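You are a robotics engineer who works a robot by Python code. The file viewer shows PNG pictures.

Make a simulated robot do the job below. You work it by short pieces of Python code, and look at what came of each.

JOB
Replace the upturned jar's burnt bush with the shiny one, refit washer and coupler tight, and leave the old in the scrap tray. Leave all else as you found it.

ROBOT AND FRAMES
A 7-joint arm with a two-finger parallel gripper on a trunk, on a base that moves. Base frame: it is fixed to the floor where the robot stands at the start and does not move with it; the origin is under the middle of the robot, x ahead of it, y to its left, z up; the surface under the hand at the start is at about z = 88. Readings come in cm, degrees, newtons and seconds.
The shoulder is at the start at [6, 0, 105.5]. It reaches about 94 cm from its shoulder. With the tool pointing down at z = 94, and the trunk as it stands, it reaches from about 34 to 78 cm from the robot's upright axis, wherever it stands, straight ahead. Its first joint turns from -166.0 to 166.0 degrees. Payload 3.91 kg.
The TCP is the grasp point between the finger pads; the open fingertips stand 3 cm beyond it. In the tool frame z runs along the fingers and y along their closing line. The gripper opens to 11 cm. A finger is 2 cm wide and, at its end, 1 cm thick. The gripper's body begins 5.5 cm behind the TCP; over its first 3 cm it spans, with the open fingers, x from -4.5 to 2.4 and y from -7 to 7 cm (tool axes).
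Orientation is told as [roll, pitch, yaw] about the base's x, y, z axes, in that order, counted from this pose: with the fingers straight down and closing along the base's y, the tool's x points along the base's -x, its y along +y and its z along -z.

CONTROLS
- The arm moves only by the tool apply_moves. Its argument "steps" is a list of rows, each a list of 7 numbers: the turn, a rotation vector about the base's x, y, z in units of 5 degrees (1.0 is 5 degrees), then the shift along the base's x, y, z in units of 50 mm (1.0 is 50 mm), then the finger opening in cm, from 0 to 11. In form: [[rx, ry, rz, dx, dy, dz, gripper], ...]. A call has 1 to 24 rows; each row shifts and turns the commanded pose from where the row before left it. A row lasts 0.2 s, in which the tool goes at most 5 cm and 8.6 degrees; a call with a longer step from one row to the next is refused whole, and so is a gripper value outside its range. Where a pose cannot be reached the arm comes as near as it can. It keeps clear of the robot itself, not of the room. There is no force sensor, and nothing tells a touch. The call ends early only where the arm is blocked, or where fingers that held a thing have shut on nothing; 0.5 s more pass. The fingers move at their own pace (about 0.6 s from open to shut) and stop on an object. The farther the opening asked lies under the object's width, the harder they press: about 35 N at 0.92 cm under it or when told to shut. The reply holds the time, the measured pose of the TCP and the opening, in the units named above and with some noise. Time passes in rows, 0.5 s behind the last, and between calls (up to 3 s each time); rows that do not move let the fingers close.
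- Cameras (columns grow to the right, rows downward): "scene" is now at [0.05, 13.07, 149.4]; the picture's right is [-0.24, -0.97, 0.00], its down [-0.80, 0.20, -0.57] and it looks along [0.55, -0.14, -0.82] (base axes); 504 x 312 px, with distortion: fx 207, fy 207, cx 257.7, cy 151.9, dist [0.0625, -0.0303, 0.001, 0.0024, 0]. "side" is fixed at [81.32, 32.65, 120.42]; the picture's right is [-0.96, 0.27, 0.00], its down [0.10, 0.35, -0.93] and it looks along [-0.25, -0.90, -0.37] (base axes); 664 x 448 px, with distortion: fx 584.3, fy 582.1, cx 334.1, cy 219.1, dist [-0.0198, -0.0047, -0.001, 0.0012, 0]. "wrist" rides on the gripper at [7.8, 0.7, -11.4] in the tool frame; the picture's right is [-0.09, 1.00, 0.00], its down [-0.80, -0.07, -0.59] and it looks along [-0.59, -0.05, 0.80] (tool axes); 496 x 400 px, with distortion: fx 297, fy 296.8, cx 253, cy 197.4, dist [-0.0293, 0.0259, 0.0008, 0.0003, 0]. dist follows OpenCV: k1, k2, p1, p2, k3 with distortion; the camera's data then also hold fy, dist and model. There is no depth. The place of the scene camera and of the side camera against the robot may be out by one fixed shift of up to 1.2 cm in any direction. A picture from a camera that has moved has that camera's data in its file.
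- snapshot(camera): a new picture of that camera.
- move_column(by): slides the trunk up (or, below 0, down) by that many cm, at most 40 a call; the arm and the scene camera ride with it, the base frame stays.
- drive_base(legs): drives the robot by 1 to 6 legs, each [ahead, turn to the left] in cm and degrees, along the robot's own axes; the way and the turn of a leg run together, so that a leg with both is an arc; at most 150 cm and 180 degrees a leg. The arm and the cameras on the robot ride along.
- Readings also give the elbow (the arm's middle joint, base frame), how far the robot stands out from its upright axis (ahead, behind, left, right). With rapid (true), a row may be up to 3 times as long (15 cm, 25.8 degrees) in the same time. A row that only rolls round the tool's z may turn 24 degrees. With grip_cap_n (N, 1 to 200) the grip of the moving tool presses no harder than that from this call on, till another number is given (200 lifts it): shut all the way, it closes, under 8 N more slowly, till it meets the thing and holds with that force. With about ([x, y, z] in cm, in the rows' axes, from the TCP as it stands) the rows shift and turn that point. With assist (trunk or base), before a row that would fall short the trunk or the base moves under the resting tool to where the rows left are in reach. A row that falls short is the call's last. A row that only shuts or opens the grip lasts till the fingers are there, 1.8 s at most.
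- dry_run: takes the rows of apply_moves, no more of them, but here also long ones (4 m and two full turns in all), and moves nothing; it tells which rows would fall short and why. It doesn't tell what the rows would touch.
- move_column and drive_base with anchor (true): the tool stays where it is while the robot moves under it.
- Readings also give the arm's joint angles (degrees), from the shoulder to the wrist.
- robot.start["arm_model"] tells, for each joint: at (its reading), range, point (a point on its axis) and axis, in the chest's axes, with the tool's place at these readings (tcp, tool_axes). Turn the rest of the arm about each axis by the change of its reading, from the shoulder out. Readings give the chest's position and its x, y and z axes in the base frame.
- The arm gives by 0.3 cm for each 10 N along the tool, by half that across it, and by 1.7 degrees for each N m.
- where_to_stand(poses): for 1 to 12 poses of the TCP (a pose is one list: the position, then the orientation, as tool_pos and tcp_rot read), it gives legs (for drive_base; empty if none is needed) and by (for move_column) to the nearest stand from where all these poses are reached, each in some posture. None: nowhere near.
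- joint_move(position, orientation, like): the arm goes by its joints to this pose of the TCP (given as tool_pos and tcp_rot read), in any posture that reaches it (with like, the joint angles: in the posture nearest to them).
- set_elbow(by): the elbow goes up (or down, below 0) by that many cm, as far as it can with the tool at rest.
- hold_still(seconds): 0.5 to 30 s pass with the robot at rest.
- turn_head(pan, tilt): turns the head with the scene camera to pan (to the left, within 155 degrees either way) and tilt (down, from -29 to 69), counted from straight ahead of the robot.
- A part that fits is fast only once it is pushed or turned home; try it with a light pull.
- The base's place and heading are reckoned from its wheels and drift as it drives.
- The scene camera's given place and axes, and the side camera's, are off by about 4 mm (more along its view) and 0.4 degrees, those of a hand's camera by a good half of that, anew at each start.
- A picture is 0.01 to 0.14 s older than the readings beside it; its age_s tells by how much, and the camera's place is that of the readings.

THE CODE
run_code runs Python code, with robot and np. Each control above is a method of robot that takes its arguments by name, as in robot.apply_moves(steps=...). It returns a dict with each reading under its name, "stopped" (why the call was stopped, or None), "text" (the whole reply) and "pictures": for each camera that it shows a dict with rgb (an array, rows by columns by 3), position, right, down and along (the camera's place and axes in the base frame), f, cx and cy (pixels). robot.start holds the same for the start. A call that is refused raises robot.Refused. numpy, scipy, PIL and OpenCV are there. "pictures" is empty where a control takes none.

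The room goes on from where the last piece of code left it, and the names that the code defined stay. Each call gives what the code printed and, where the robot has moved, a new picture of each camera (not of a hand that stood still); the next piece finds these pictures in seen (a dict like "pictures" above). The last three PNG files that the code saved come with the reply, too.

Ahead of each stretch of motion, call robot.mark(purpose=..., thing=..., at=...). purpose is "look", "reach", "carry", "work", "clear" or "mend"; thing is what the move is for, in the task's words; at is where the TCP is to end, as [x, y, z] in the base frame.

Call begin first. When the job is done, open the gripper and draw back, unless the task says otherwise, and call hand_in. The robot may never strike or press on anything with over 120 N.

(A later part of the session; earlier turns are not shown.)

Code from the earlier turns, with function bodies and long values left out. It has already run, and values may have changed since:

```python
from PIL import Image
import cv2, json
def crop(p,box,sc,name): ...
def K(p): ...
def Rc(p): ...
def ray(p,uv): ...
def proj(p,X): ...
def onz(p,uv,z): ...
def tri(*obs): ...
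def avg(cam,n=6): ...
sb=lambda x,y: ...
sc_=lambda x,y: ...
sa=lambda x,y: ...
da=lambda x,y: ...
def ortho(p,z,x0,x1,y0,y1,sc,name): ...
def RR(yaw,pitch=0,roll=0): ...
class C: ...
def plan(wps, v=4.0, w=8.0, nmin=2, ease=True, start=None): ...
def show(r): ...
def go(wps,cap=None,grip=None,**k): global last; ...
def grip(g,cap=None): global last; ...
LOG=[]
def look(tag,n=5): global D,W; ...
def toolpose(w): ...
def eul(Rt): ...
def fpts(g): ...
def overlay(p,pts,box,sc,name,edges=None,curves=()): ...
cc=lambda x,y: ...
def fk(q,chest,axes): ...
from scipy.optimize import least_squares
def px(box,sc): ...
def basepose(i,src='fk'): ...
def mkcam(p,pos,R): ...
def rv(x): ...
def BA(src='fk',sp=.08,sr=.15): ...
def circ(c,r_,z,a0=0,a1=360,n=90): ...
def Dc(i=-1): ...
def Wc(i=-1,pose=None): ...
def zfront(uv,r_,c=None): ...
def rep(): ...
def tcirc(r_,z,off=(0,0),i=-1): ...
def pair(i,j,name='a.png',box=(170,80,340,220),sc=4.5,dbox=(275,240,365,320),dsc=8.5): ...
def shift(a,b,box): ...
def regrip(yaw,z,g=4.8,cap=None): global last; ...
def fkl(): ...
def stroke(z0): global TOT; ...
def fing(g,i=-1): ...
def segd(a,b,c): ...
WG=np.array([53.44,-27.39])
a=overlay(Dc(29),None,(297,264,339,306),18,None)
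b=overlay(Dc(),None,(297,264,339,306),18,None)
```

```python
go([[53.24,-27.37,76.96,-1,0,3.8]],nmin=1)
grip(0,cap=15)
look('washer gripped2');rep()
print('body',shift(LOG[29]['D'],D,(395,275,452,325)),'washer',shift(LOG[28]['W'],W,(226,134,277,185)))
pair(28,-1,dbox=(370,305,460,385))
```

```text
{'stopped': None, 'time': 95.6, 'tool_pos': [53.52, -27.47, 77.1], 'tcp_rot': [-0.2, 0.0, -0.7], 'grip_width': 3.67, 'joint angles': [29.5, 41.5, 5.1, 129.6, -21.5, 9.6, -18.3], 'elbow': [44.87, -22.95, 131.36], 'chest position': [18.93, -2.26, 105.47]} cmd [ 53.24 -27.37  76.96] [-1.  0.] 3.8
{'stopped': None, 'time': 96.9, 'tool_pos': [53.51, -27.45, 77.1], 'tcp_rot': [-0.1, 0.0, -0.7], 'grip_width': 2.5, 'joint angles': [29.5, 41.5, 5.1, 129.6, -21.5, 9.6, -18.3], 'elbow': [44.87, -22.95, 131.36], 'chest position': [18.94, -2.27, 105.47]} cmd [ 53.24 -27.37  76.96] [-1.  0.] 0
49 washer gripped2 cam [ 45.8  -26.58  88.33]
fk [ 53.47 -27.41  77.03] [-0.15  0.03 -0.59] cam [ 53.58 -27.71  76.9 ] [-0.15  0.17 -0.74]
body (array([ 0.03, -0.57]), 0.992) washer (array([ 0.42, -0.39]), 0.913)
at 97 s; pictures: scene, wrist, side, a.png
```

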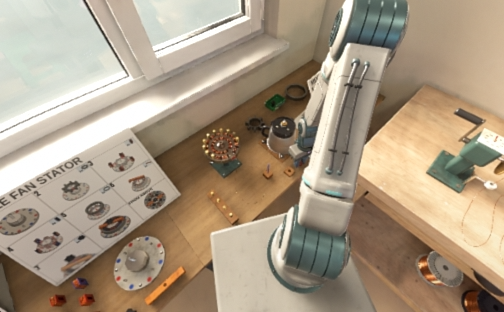

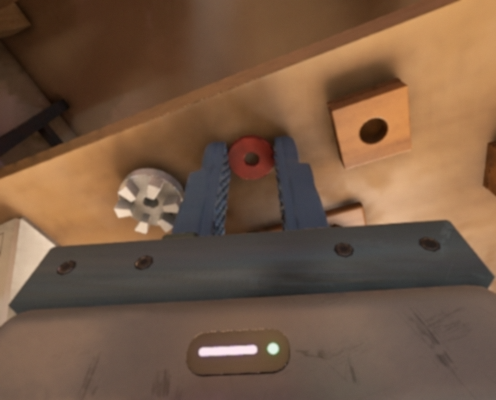

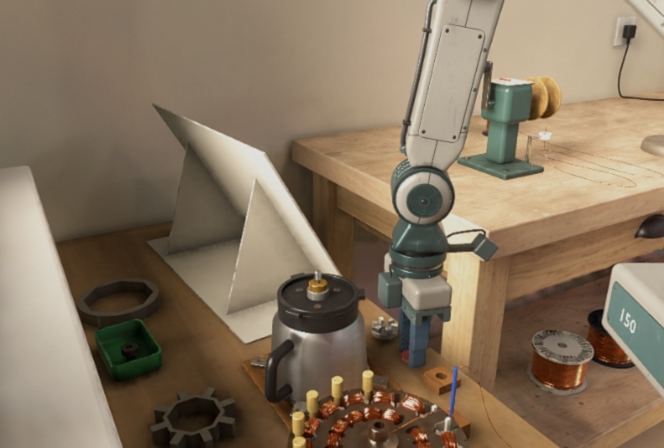

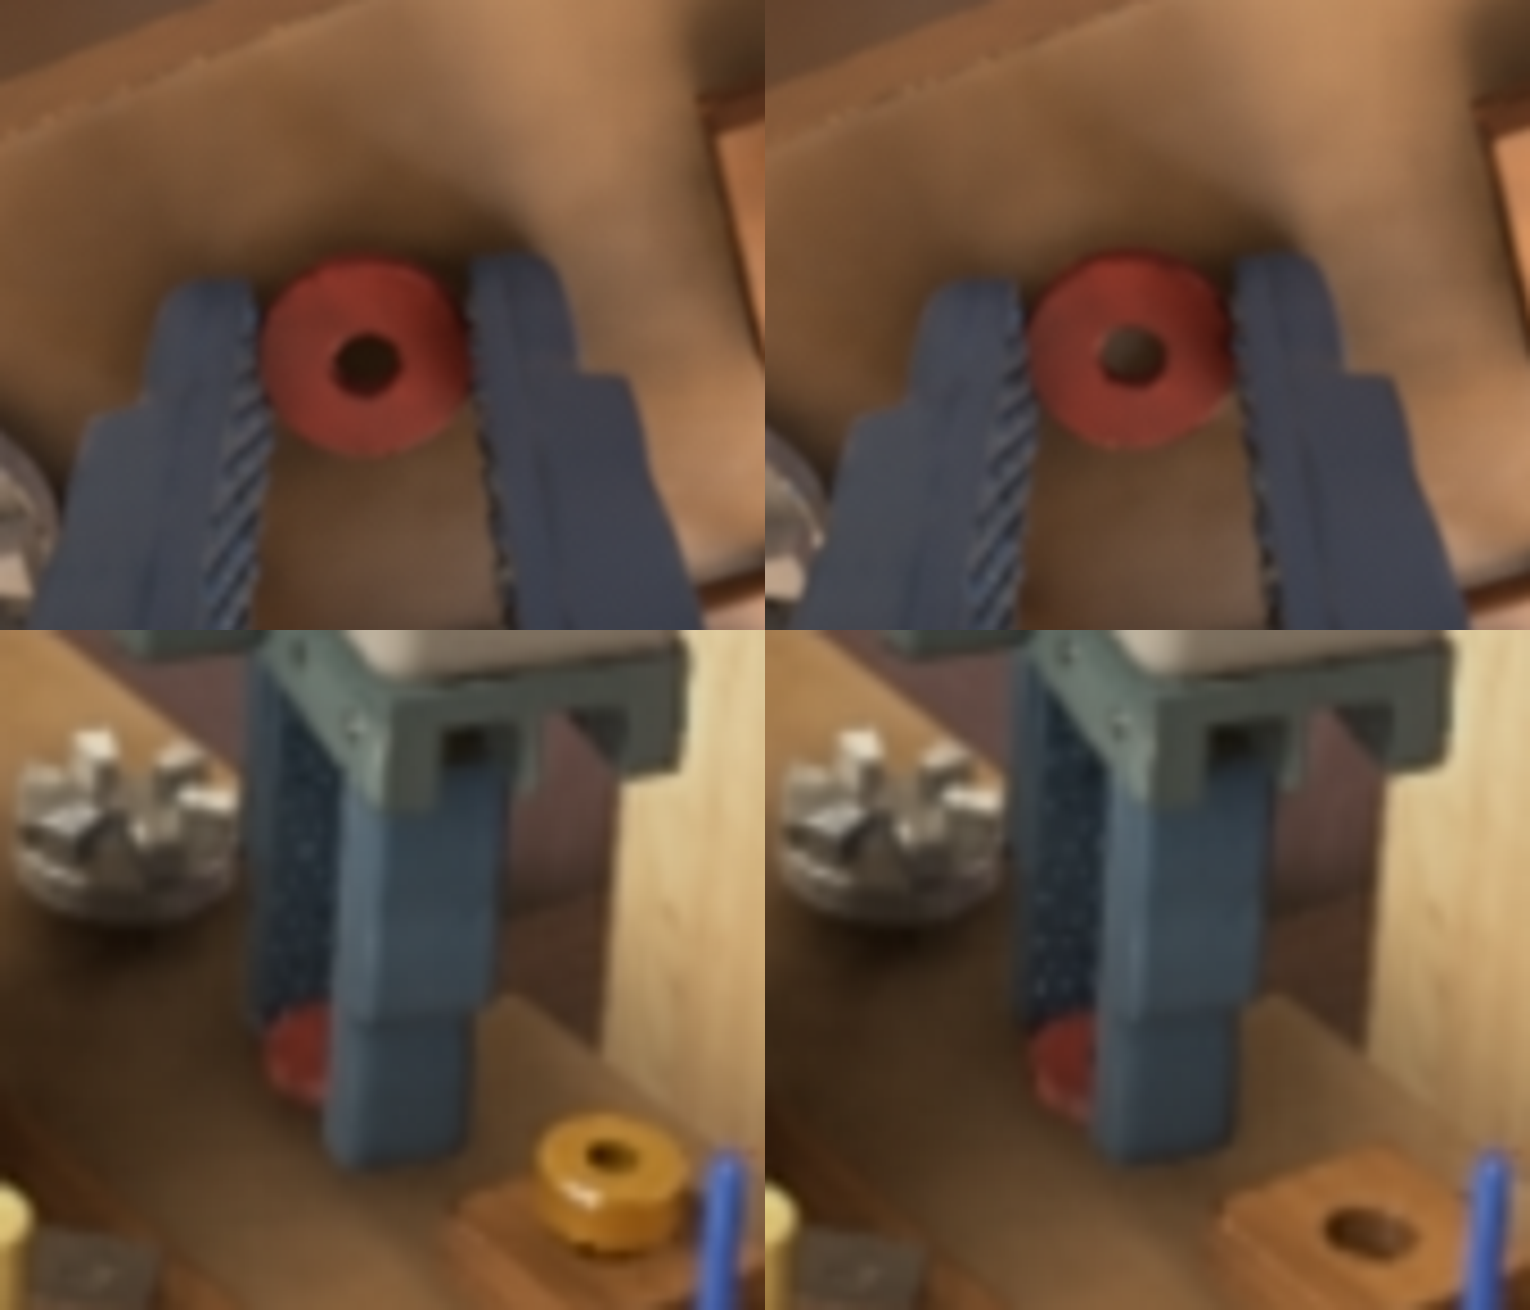

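```python
robot.mark(purpose='carry',thing='washer',at=[66.3,-26.47,90.55])
go([[53.24,-27.37,79.5,-1,0,0],[53.6,-27.3,86.5,-1,0,0],[58.5,-26.9,93.4,-1,0,0],[65.5,-26.5,93.8,-1,0,0],[66.17,-26.47,92.6,-1,0,0]],v=3.4)
look('washer above shaft');rep()
pair(27,-1,box=(210,95,295,190),sc=9,dbox=(293,240,343,305),dsc=15.3)
pair(26,-1,name='b.png',box=(210,95,295,190),sc=9,dbox=(293,240,343,305),dsc=15.3)
```

```text
{'stopped': None, 'time': 99.4, 'tool_pos': [66.27, -26.45, 92.55], 'tcp_rot': [-0.1, 0.0, -0.6], 'grip_width': 2.49, 'joint angles': [29.8, 29.8, 19.6, 110.6, -14.7, 42.1, -15.4], 'elbow': [41.7, -18.38, 136.59], 'chest position': [18.93, -2.26, 105.42]} cmd [ 66.17 -26.47  92.6 ] [-1.  0.] 0.0
50 washer above shaft cam [ 58.54 -25.52 103.9 ]
fk [ 66.12 -26.43  92.56] [-0.14  0.17 -0.63] cam [ 66.33 -26.64  92.47] [-0.25  0.14 -0.56]
at 99 s; pictures: scene, wrist, side, a.png, b.png
```

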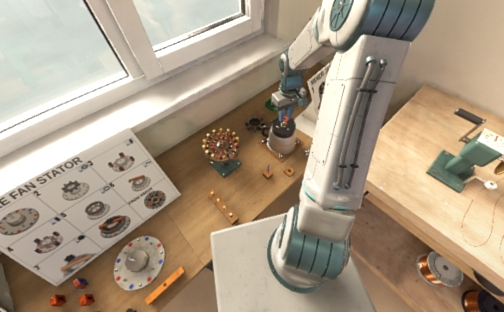

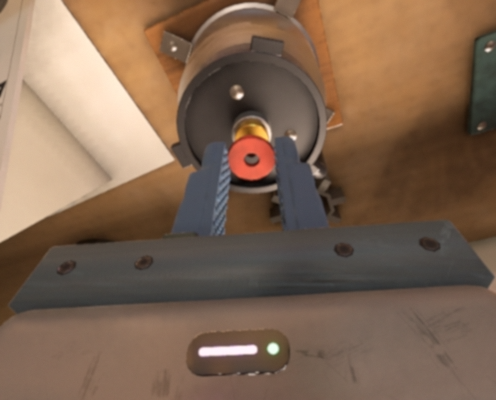

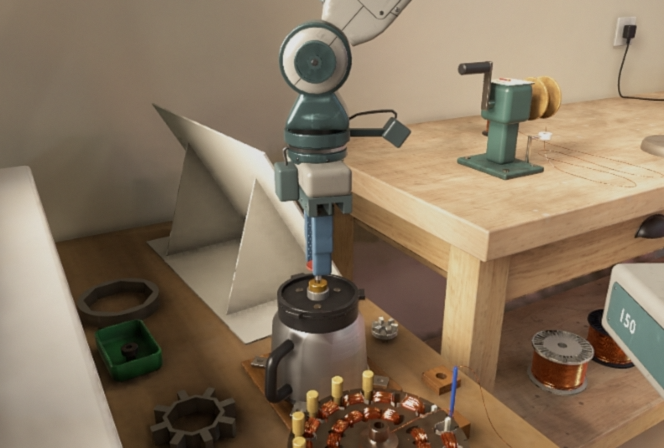

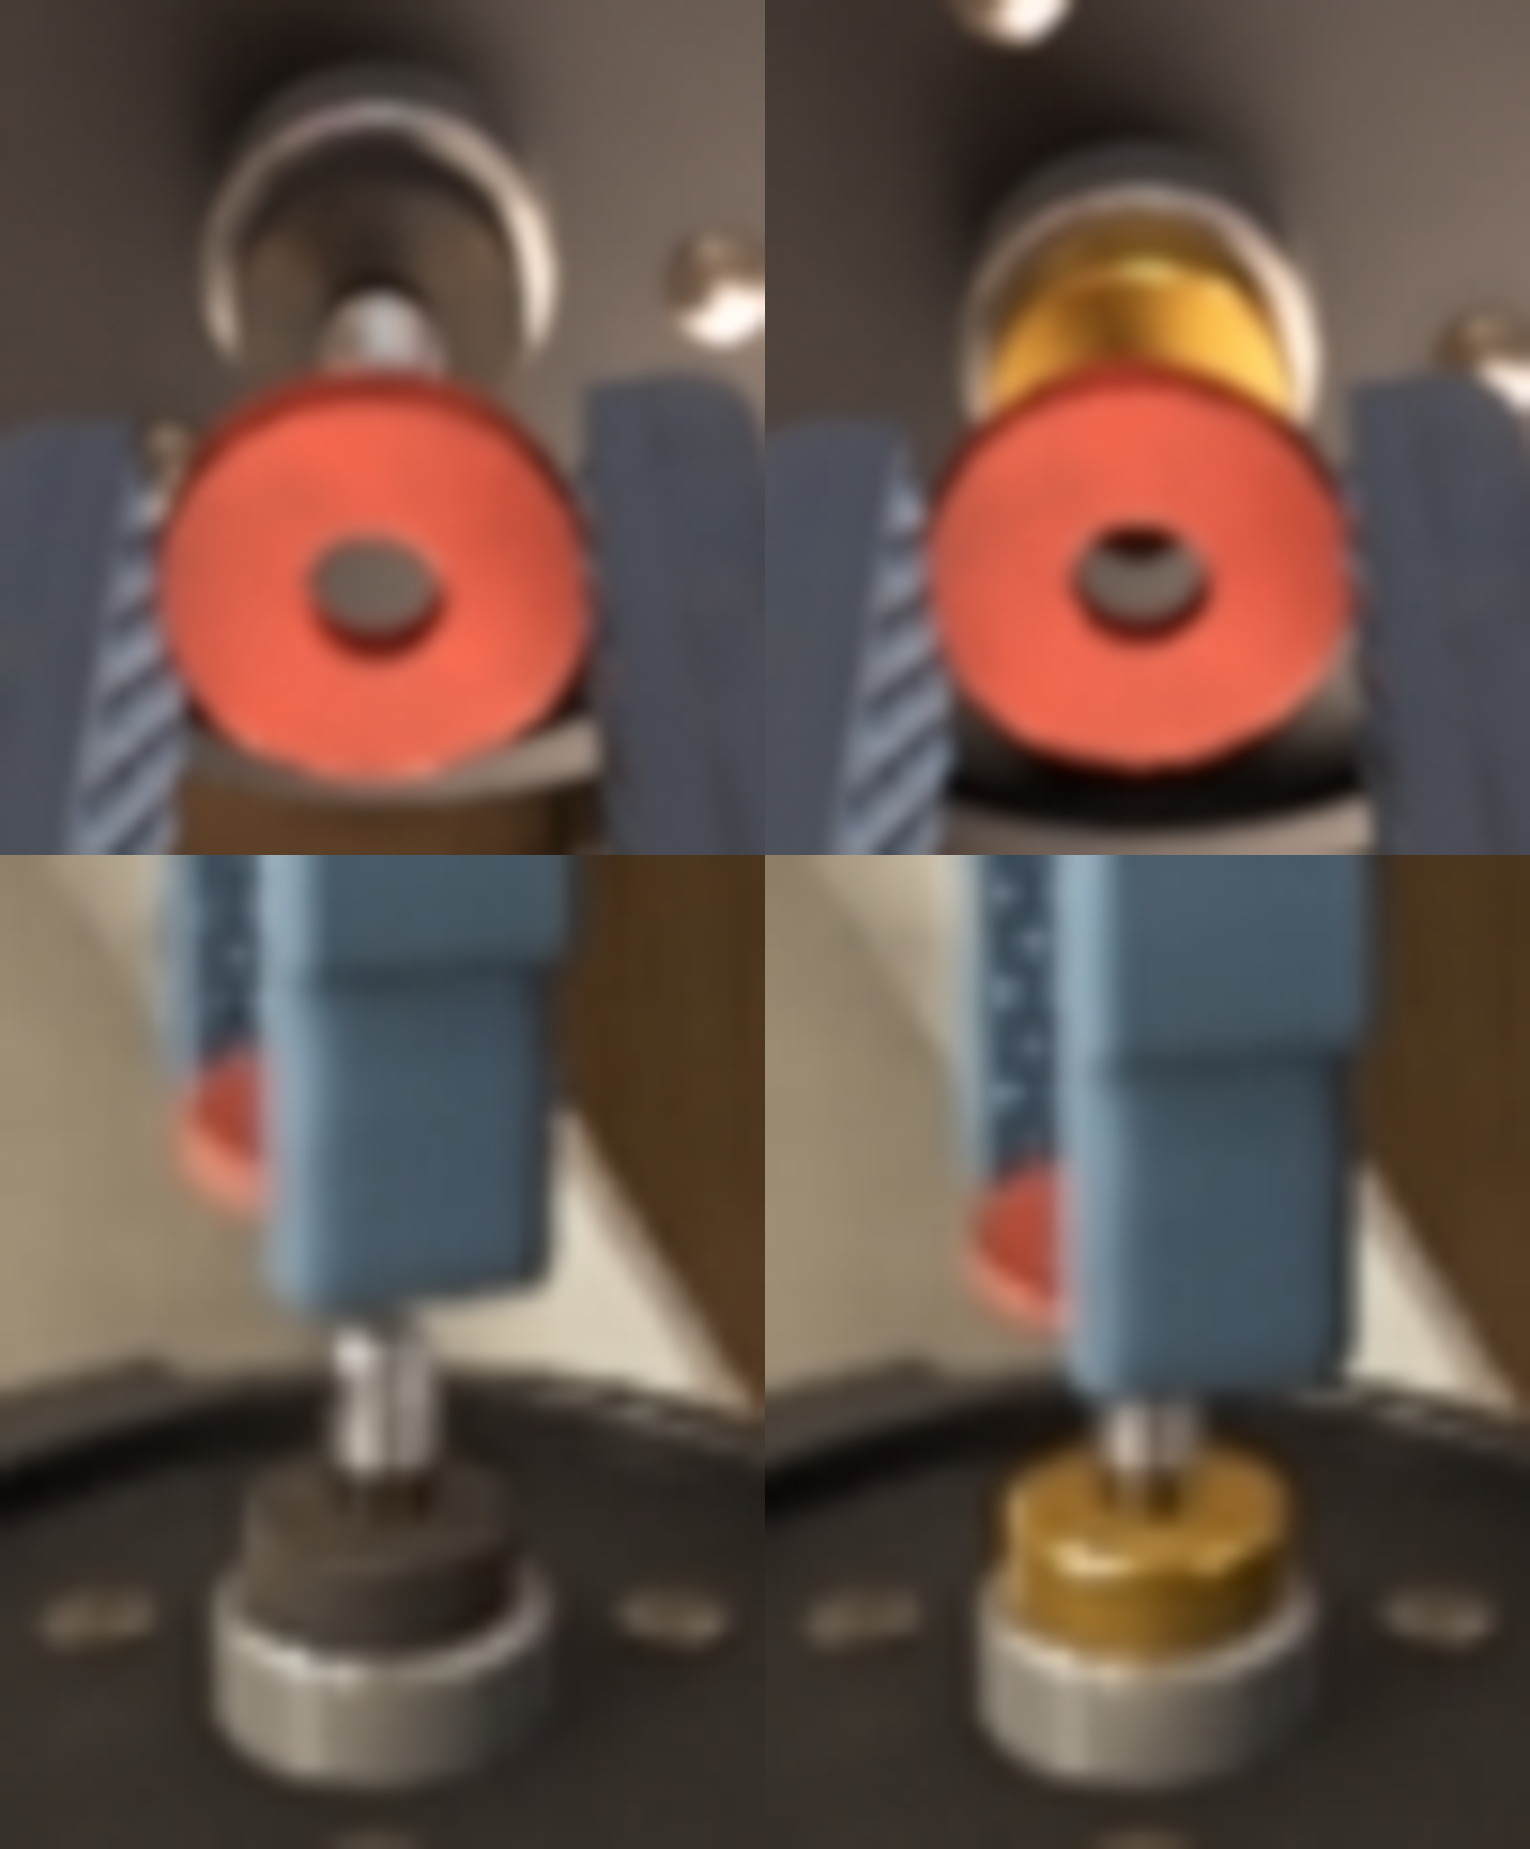

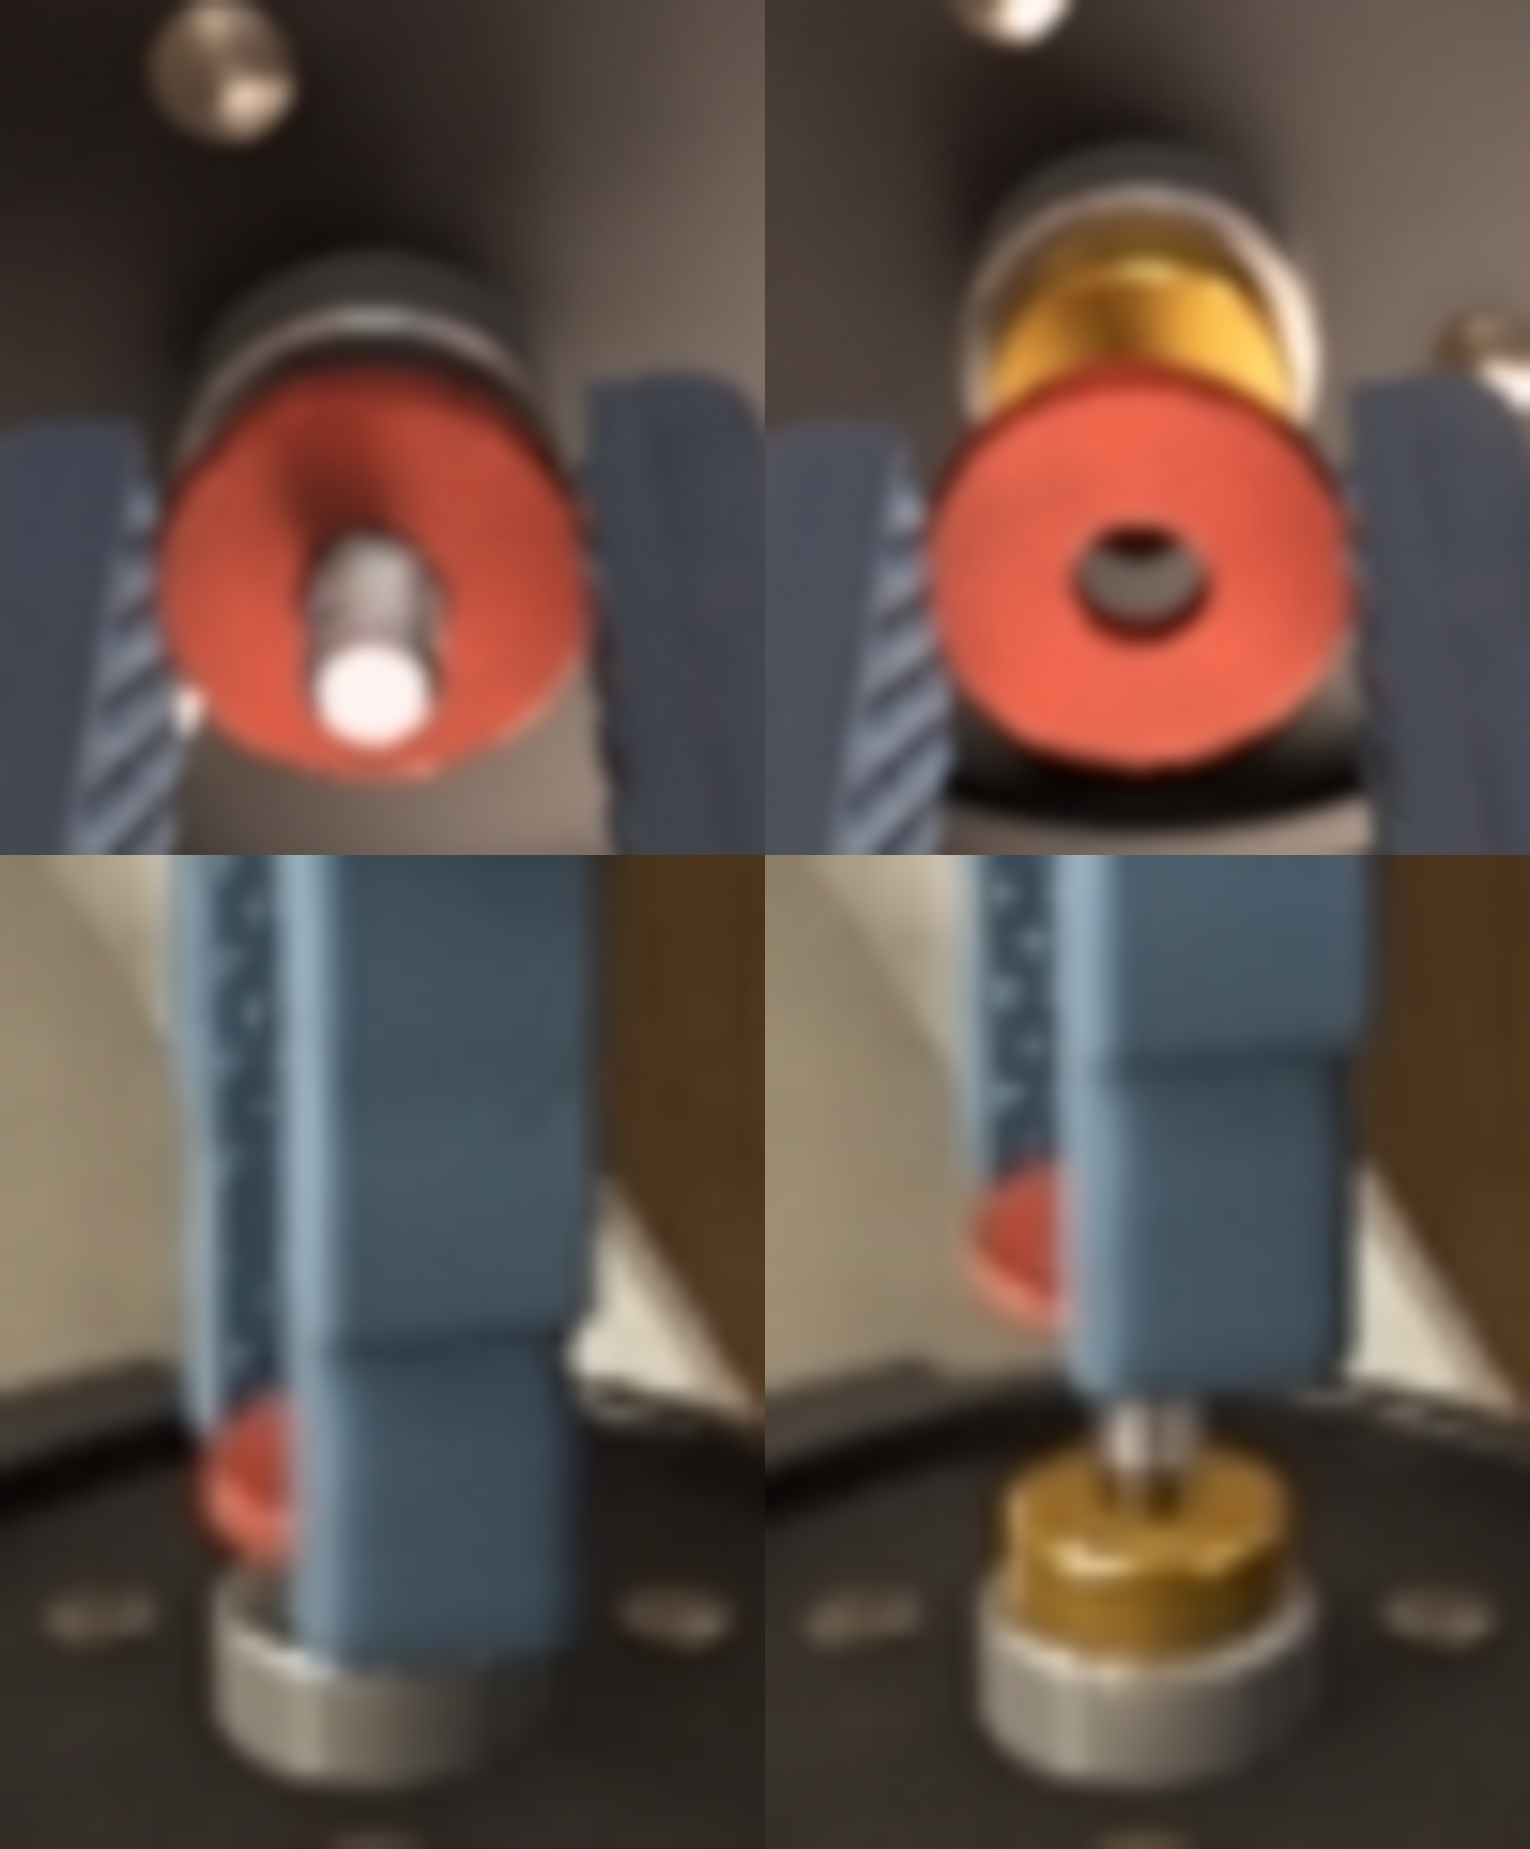

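```python
go([[66.24,-26.45,92.3,-1,0,0],[66.24,-26.45,91.55,-1,0,0]],v=.3)
look('washer on shaft');rep()
pair(26,-1,box=(210,95,295,190),sc=9,dbox=(293,240,343,305),dsc=15.3)
```

```text
{'stopped': None, 'time': 100.7, 'tool_pos': [66.36, -26.42, 91.37], 'tcp_rot': [-0.1, 0.0, -0.7], 'grip_width': 2.49, 'joint angles': [29.3, 31.0, 19.1, 110.7, -15.2, 40.7, -14.9], 'elbow': [41.74, -18.54, 136.1], 'chest position': [18.95, -2.27, 105.41]} cmd [ 66.24 -26.45  91.55] [-1.  0.] 0.0
51 washer on shaft cam [ 58.67 -25.48 102.96]
fk [ 66.31 -26.44  91.49] [-0.14  0.05 -0.67] cam [ 66.46 -26.58  91.53] [-0.1   0.14 -0.62]
at 101 s; pictures: scene, wrist, side, a.png
```

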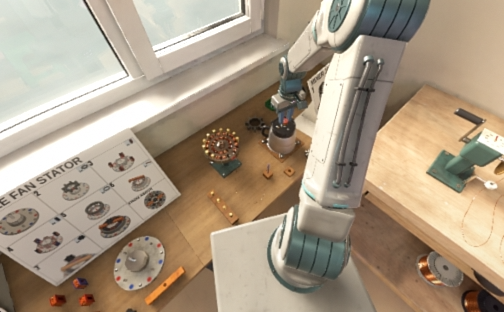

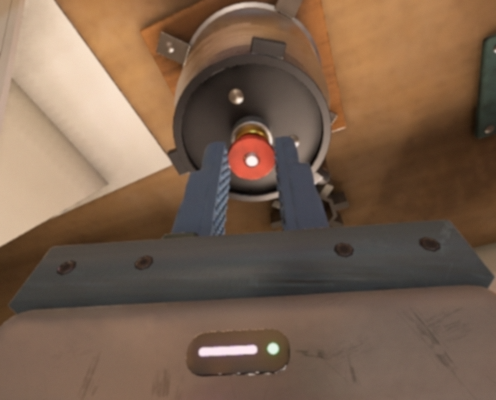

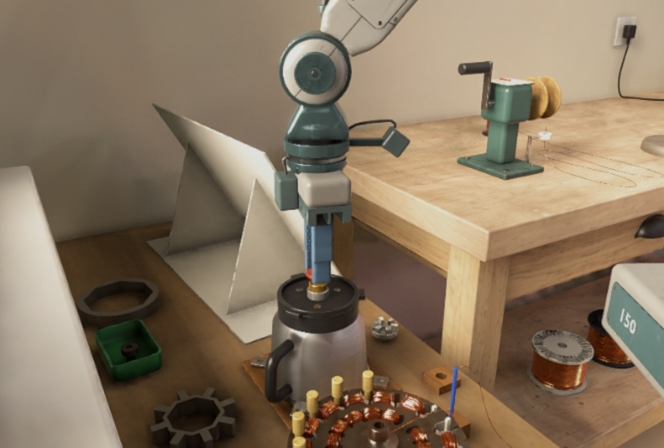

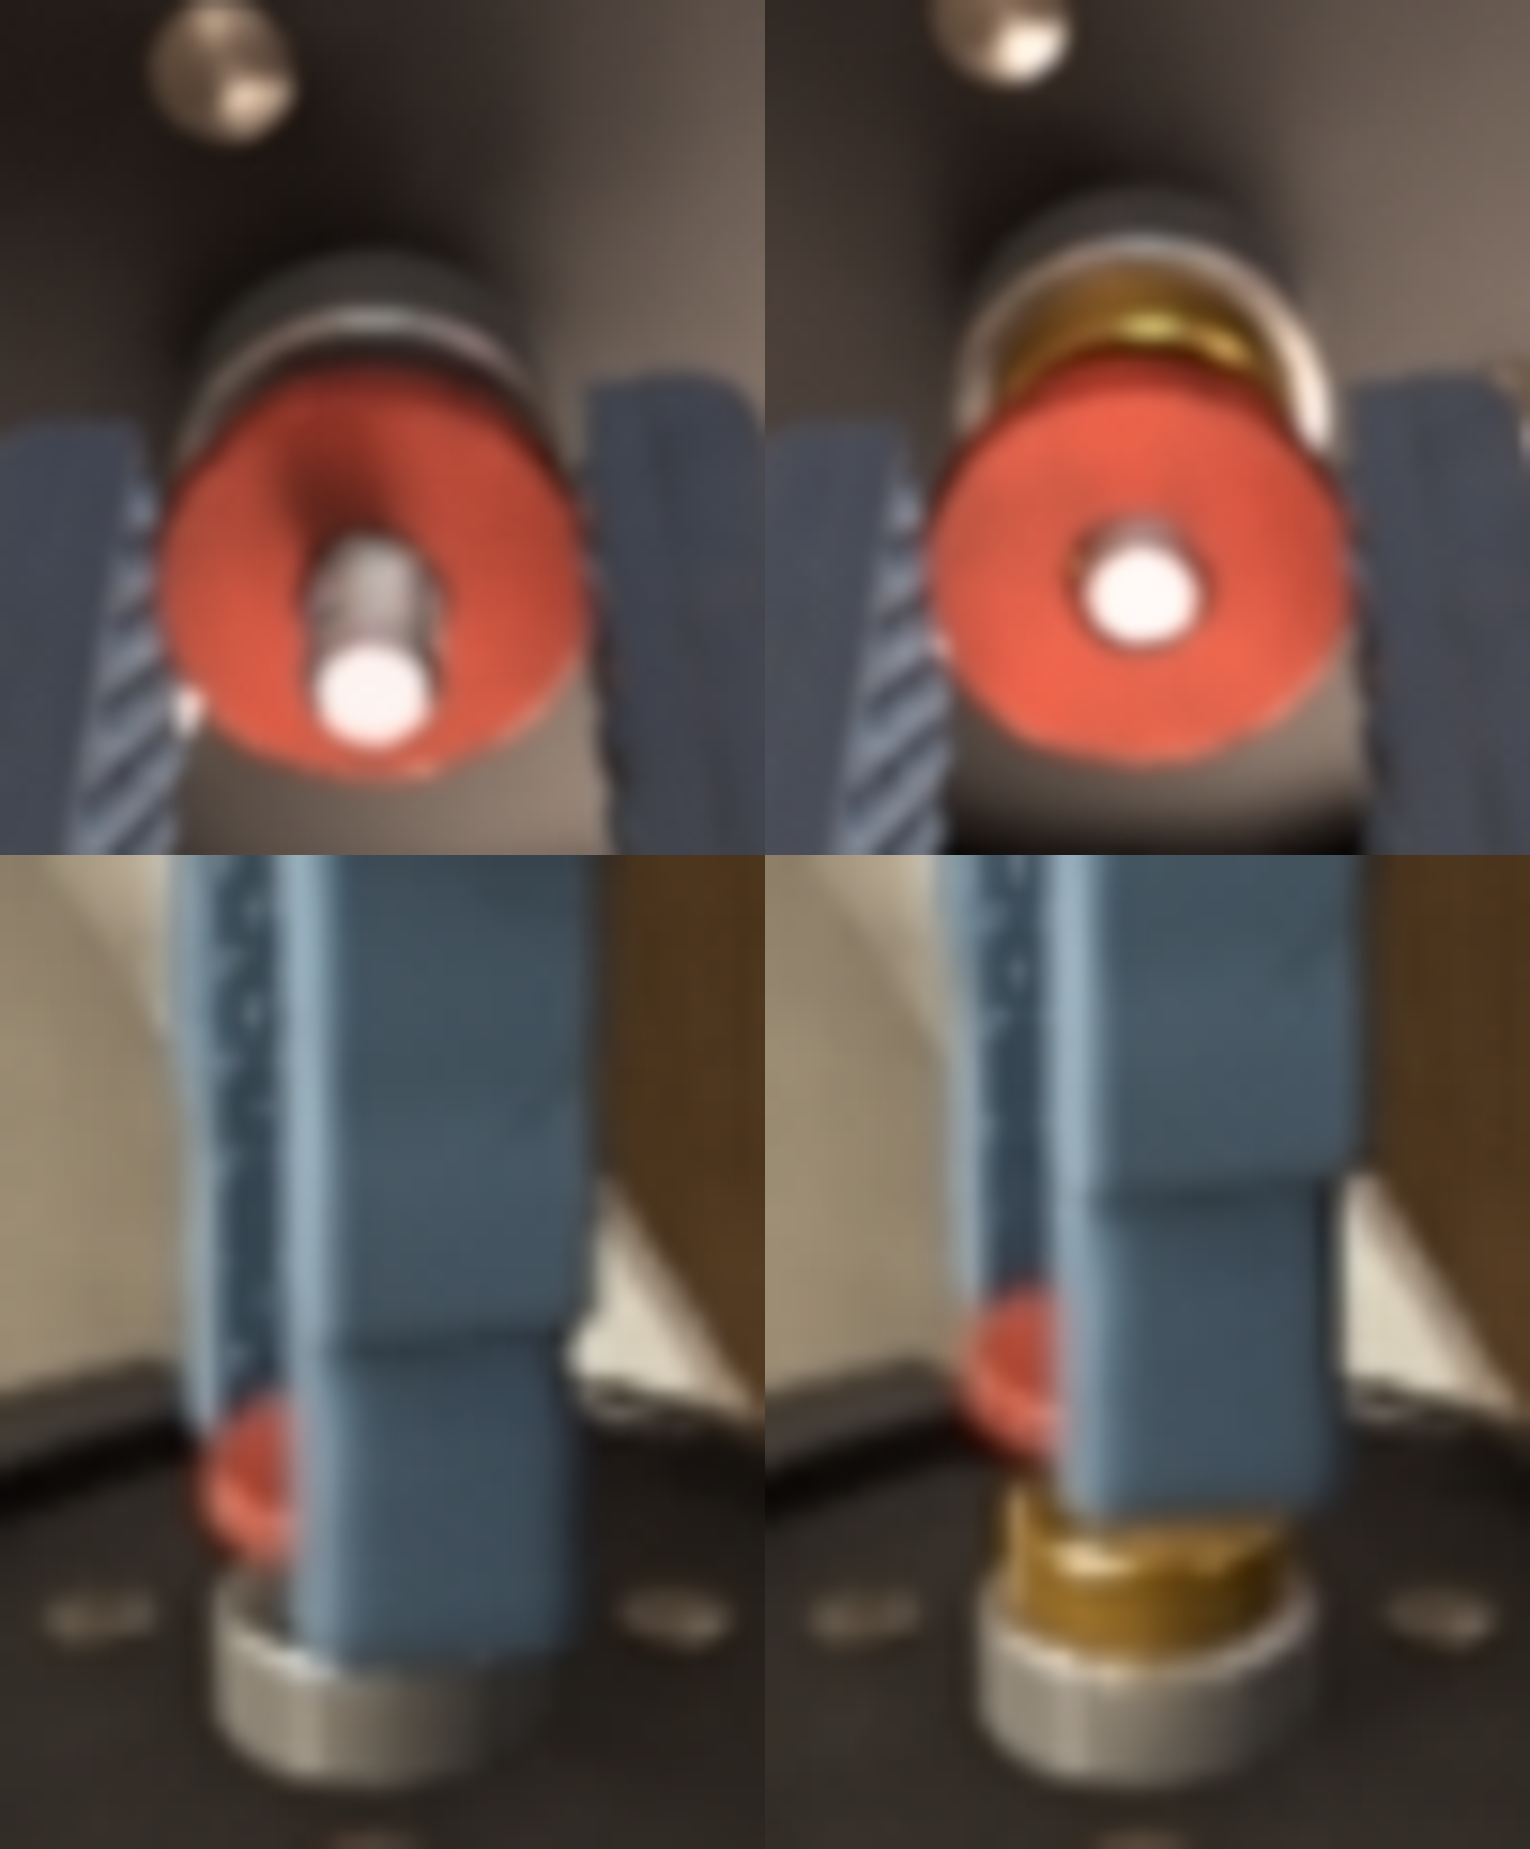

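```python
robot.mark(purpose='work',thing='washer',at=[66.3,-26.45,90.55])
go([[66.24,-26.45,90.15,-1,0,0]],v=.45)
look('washer pressed');rep()
print('body',shift(LOG[51]['D'],D,(275,172,350,212)))
pair(26,-1,box=(210,95,295,190),sc=9,dbox=(293,240,343,305),dsc=15.3)
```

```text
{'stopped': None, 'time': 102.1, 'tool_pos': [66.36, -26.39, 90.48], 'tcp_rot': [-0.3, -0.1, -0.7], 'grip_width': 2.47, 'joint angles': [28.6, 32.1, 18.4, 111.0, -15.9, 39.3, -14.2], 'elbow': [42.7, -18.58, 135.93], 'chest position': [18.92, -2.36, 105.49]} cmd [ 66.24 -26.45  90.15] [-1.  0.] 0.0
52 washer pressed cam [ 58.57 -25.46 101.85]
fk [ 66.3  -26.51  90.52] [-0.32  0.09 -0.69] cam [ 66.35 -26.61  90.42] [-0.29  0.18 -0.66]
body (array([0.35, 9.4 ]), 0.988)
at 102 s; pictures: scene, wrist, side, a.png
```

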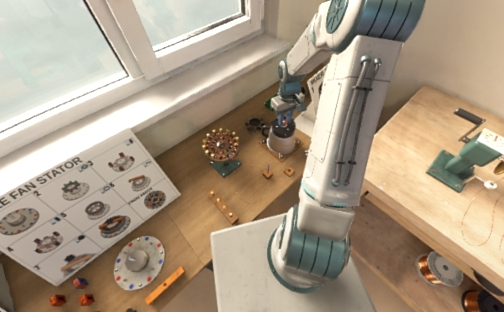

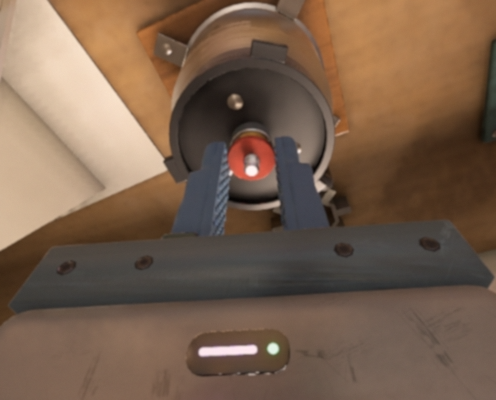

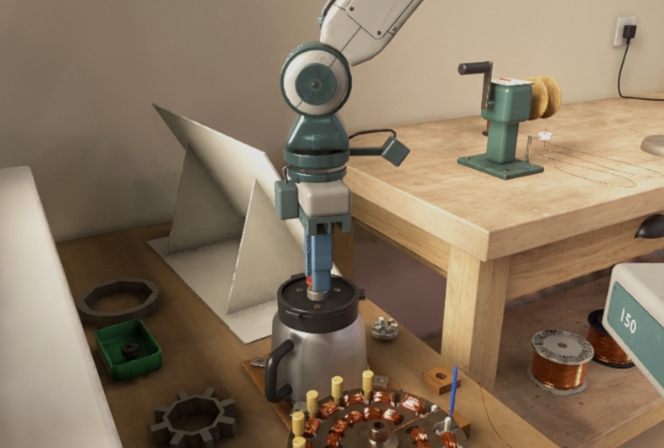

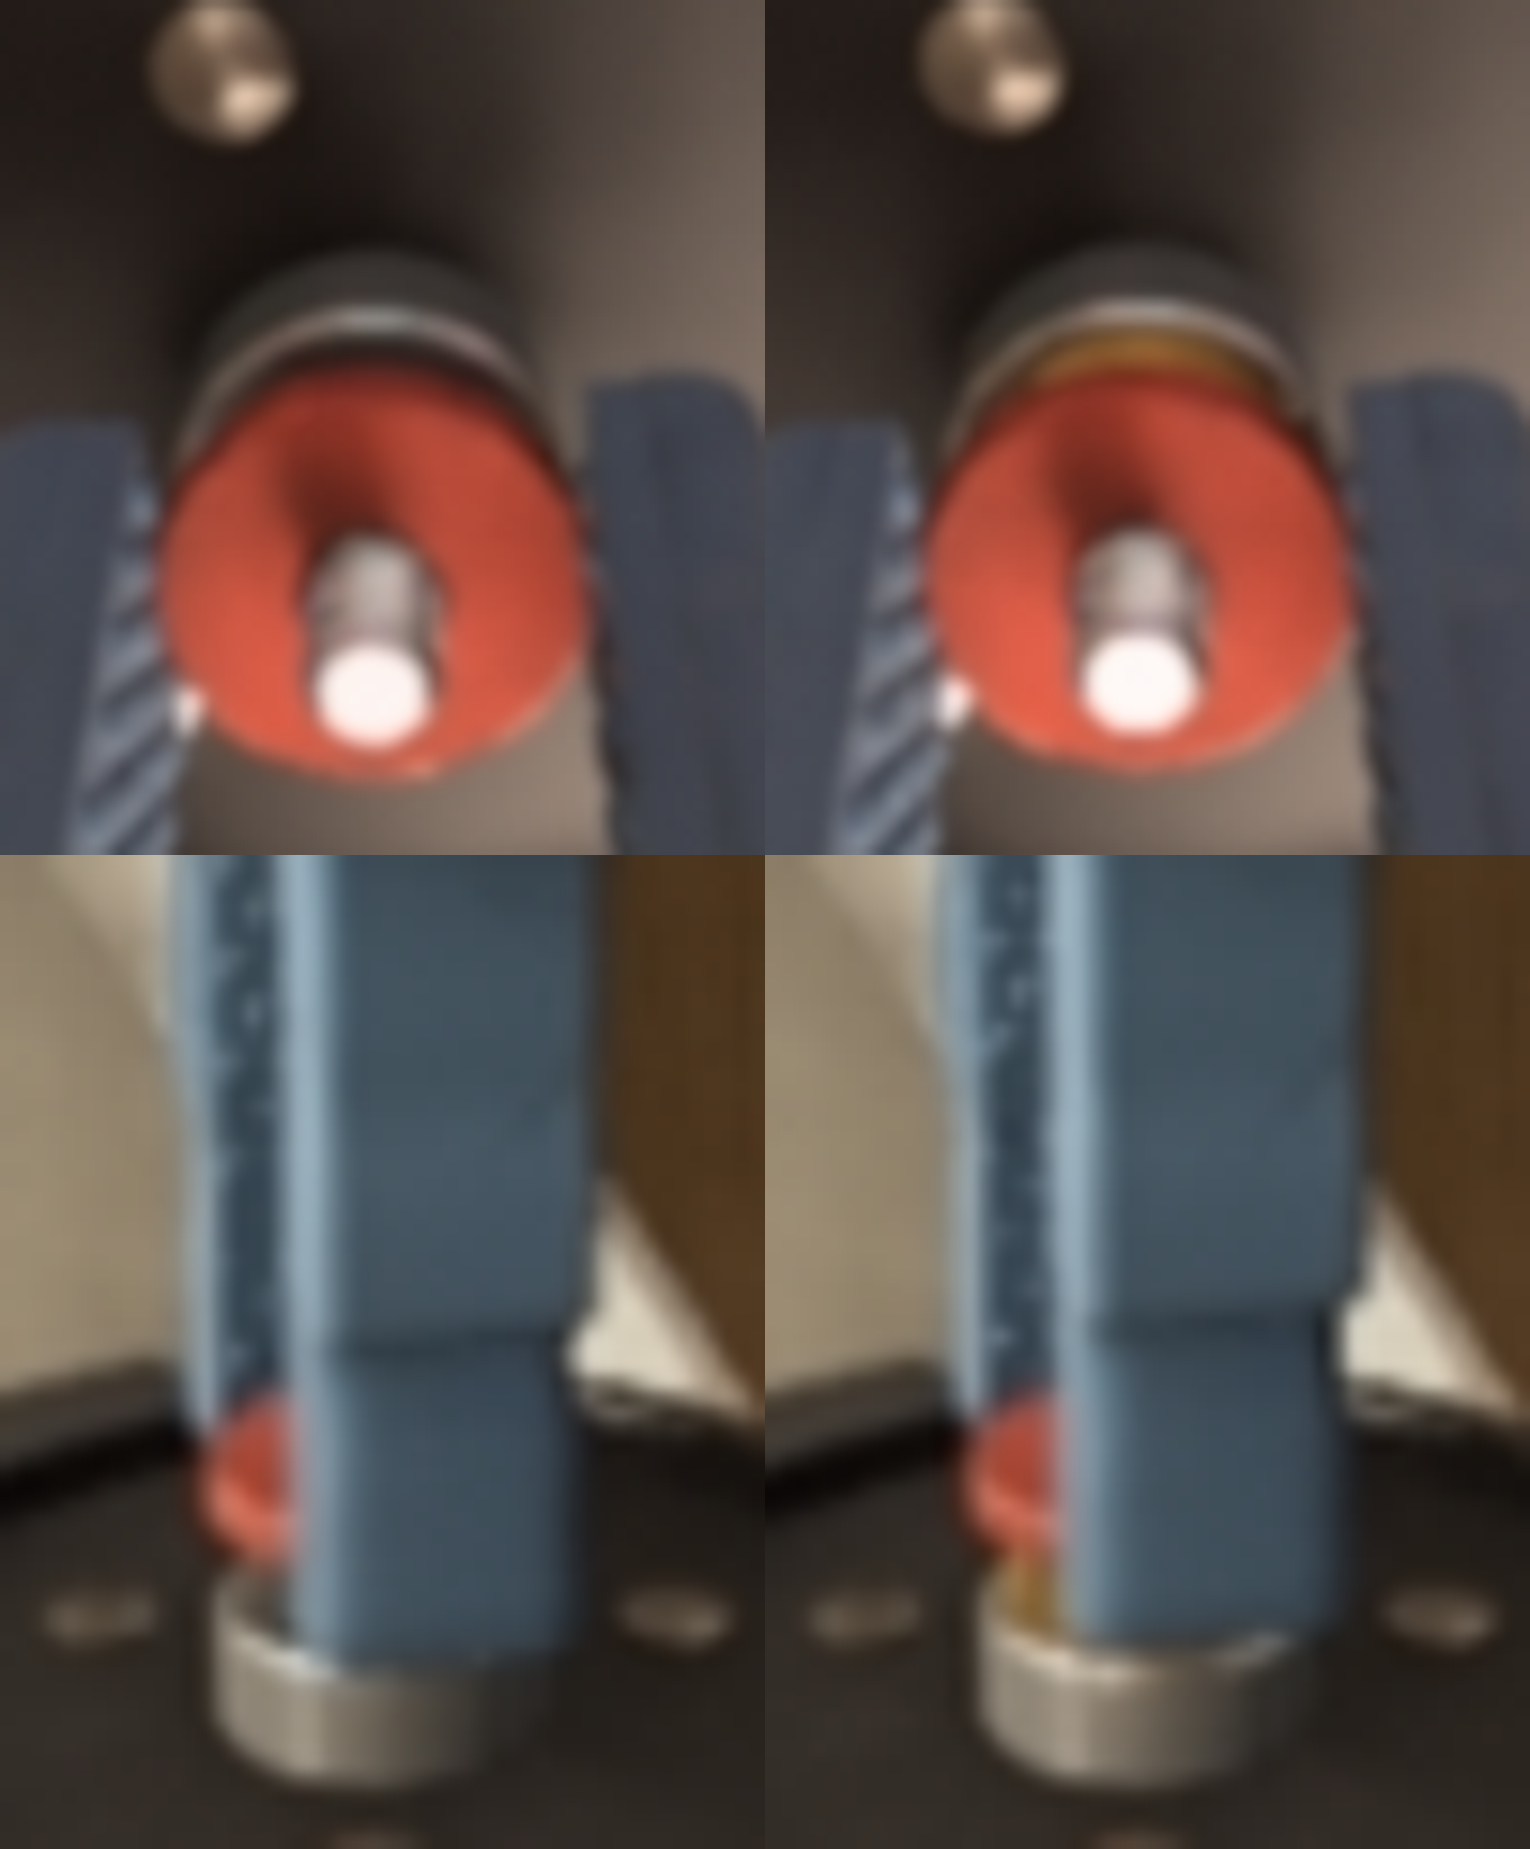

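```python
go([[66.24,-26.45,90.68,-1,0,0]],v=.4)
look('washer pull');rep()
print('body',shift(LOG[52]['D'],D,(275,180,350,220)),'shaft',shift(LOG[52]['W'],W,(240,160,262,182)))
robot.mark(purpose='clear',thing='washer',at=[66.24,-26.45,90.68])
grip(4.8)
look('washer released2');rep()
print('body',shift(LOG[52]['D'],D,(275,180,350,220)),'shaft',shift(LOG[52]['W'],W,(240,160,262,182)))
pair(25,-1,box=(210,95,295,190),sc=9,dbox=(293,240,343,305),dsc=15.3)
```

```text
{'stopped': None, 'time': 102.7, 'tool_pos': [66.3, -26.41, 90.7], 'tcp_rot': [-0.2, 0.1, -0.7], 'grip_width': 2.48, 'joint angles': [28.7, 31.9, 18.5, 110.9, -15.7, 39.7, -14.3], 'elbow': [42.61, -18.74, 135.77], 'chest position': [18.96, -2.38, 105.47]} cmd [ 66.24 -26.45  90.68] [-1.  0.] 0.0
53 washer pull cam [ 58.78 -25.43 101.98]
fk [ 66.32 -26.52  90.69] [-0.23  0.21 -0.77] cam [ 66.54 -26.57  90.54] [-0.2   0.26 -0.71]
body (array([-0.34, -0.29]), 0.996) shaft (array([-0.87, -1.24]), 0.985)
{'stopped': None, 'time': 103.4, 'tool_pos': [66.55, -26.39, 90.68], 'tcp_rot': [0.0, 0.1, -0.8], 'grip_width': 4.76, 'joint angles': [28.9, 31.9, 18.7, 110.8, -15.4, 39.8, -14.6], 'elbow': [42.45, -19.13, 135.48], 'chest position': [18.99, -2.39, 105.46]} cmd [ 66.24 -26.45  90.68] [-1.  0.] 4.8
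54 washer released2 cam [ 58.74 -25.44 102.06]
fk [ 66.42 -26.48  90.74] [-0.    0.1  -0.72] cam [ 66.52 -26.5   90.62] [ 0.13  0.2  -0.63]
body (array([-0.96, -1.01]), 0.995) shaft (array([-2.4 , -3.15]), 0.99)
at 103 s; pictures: scene, wrist, side, a.png
```

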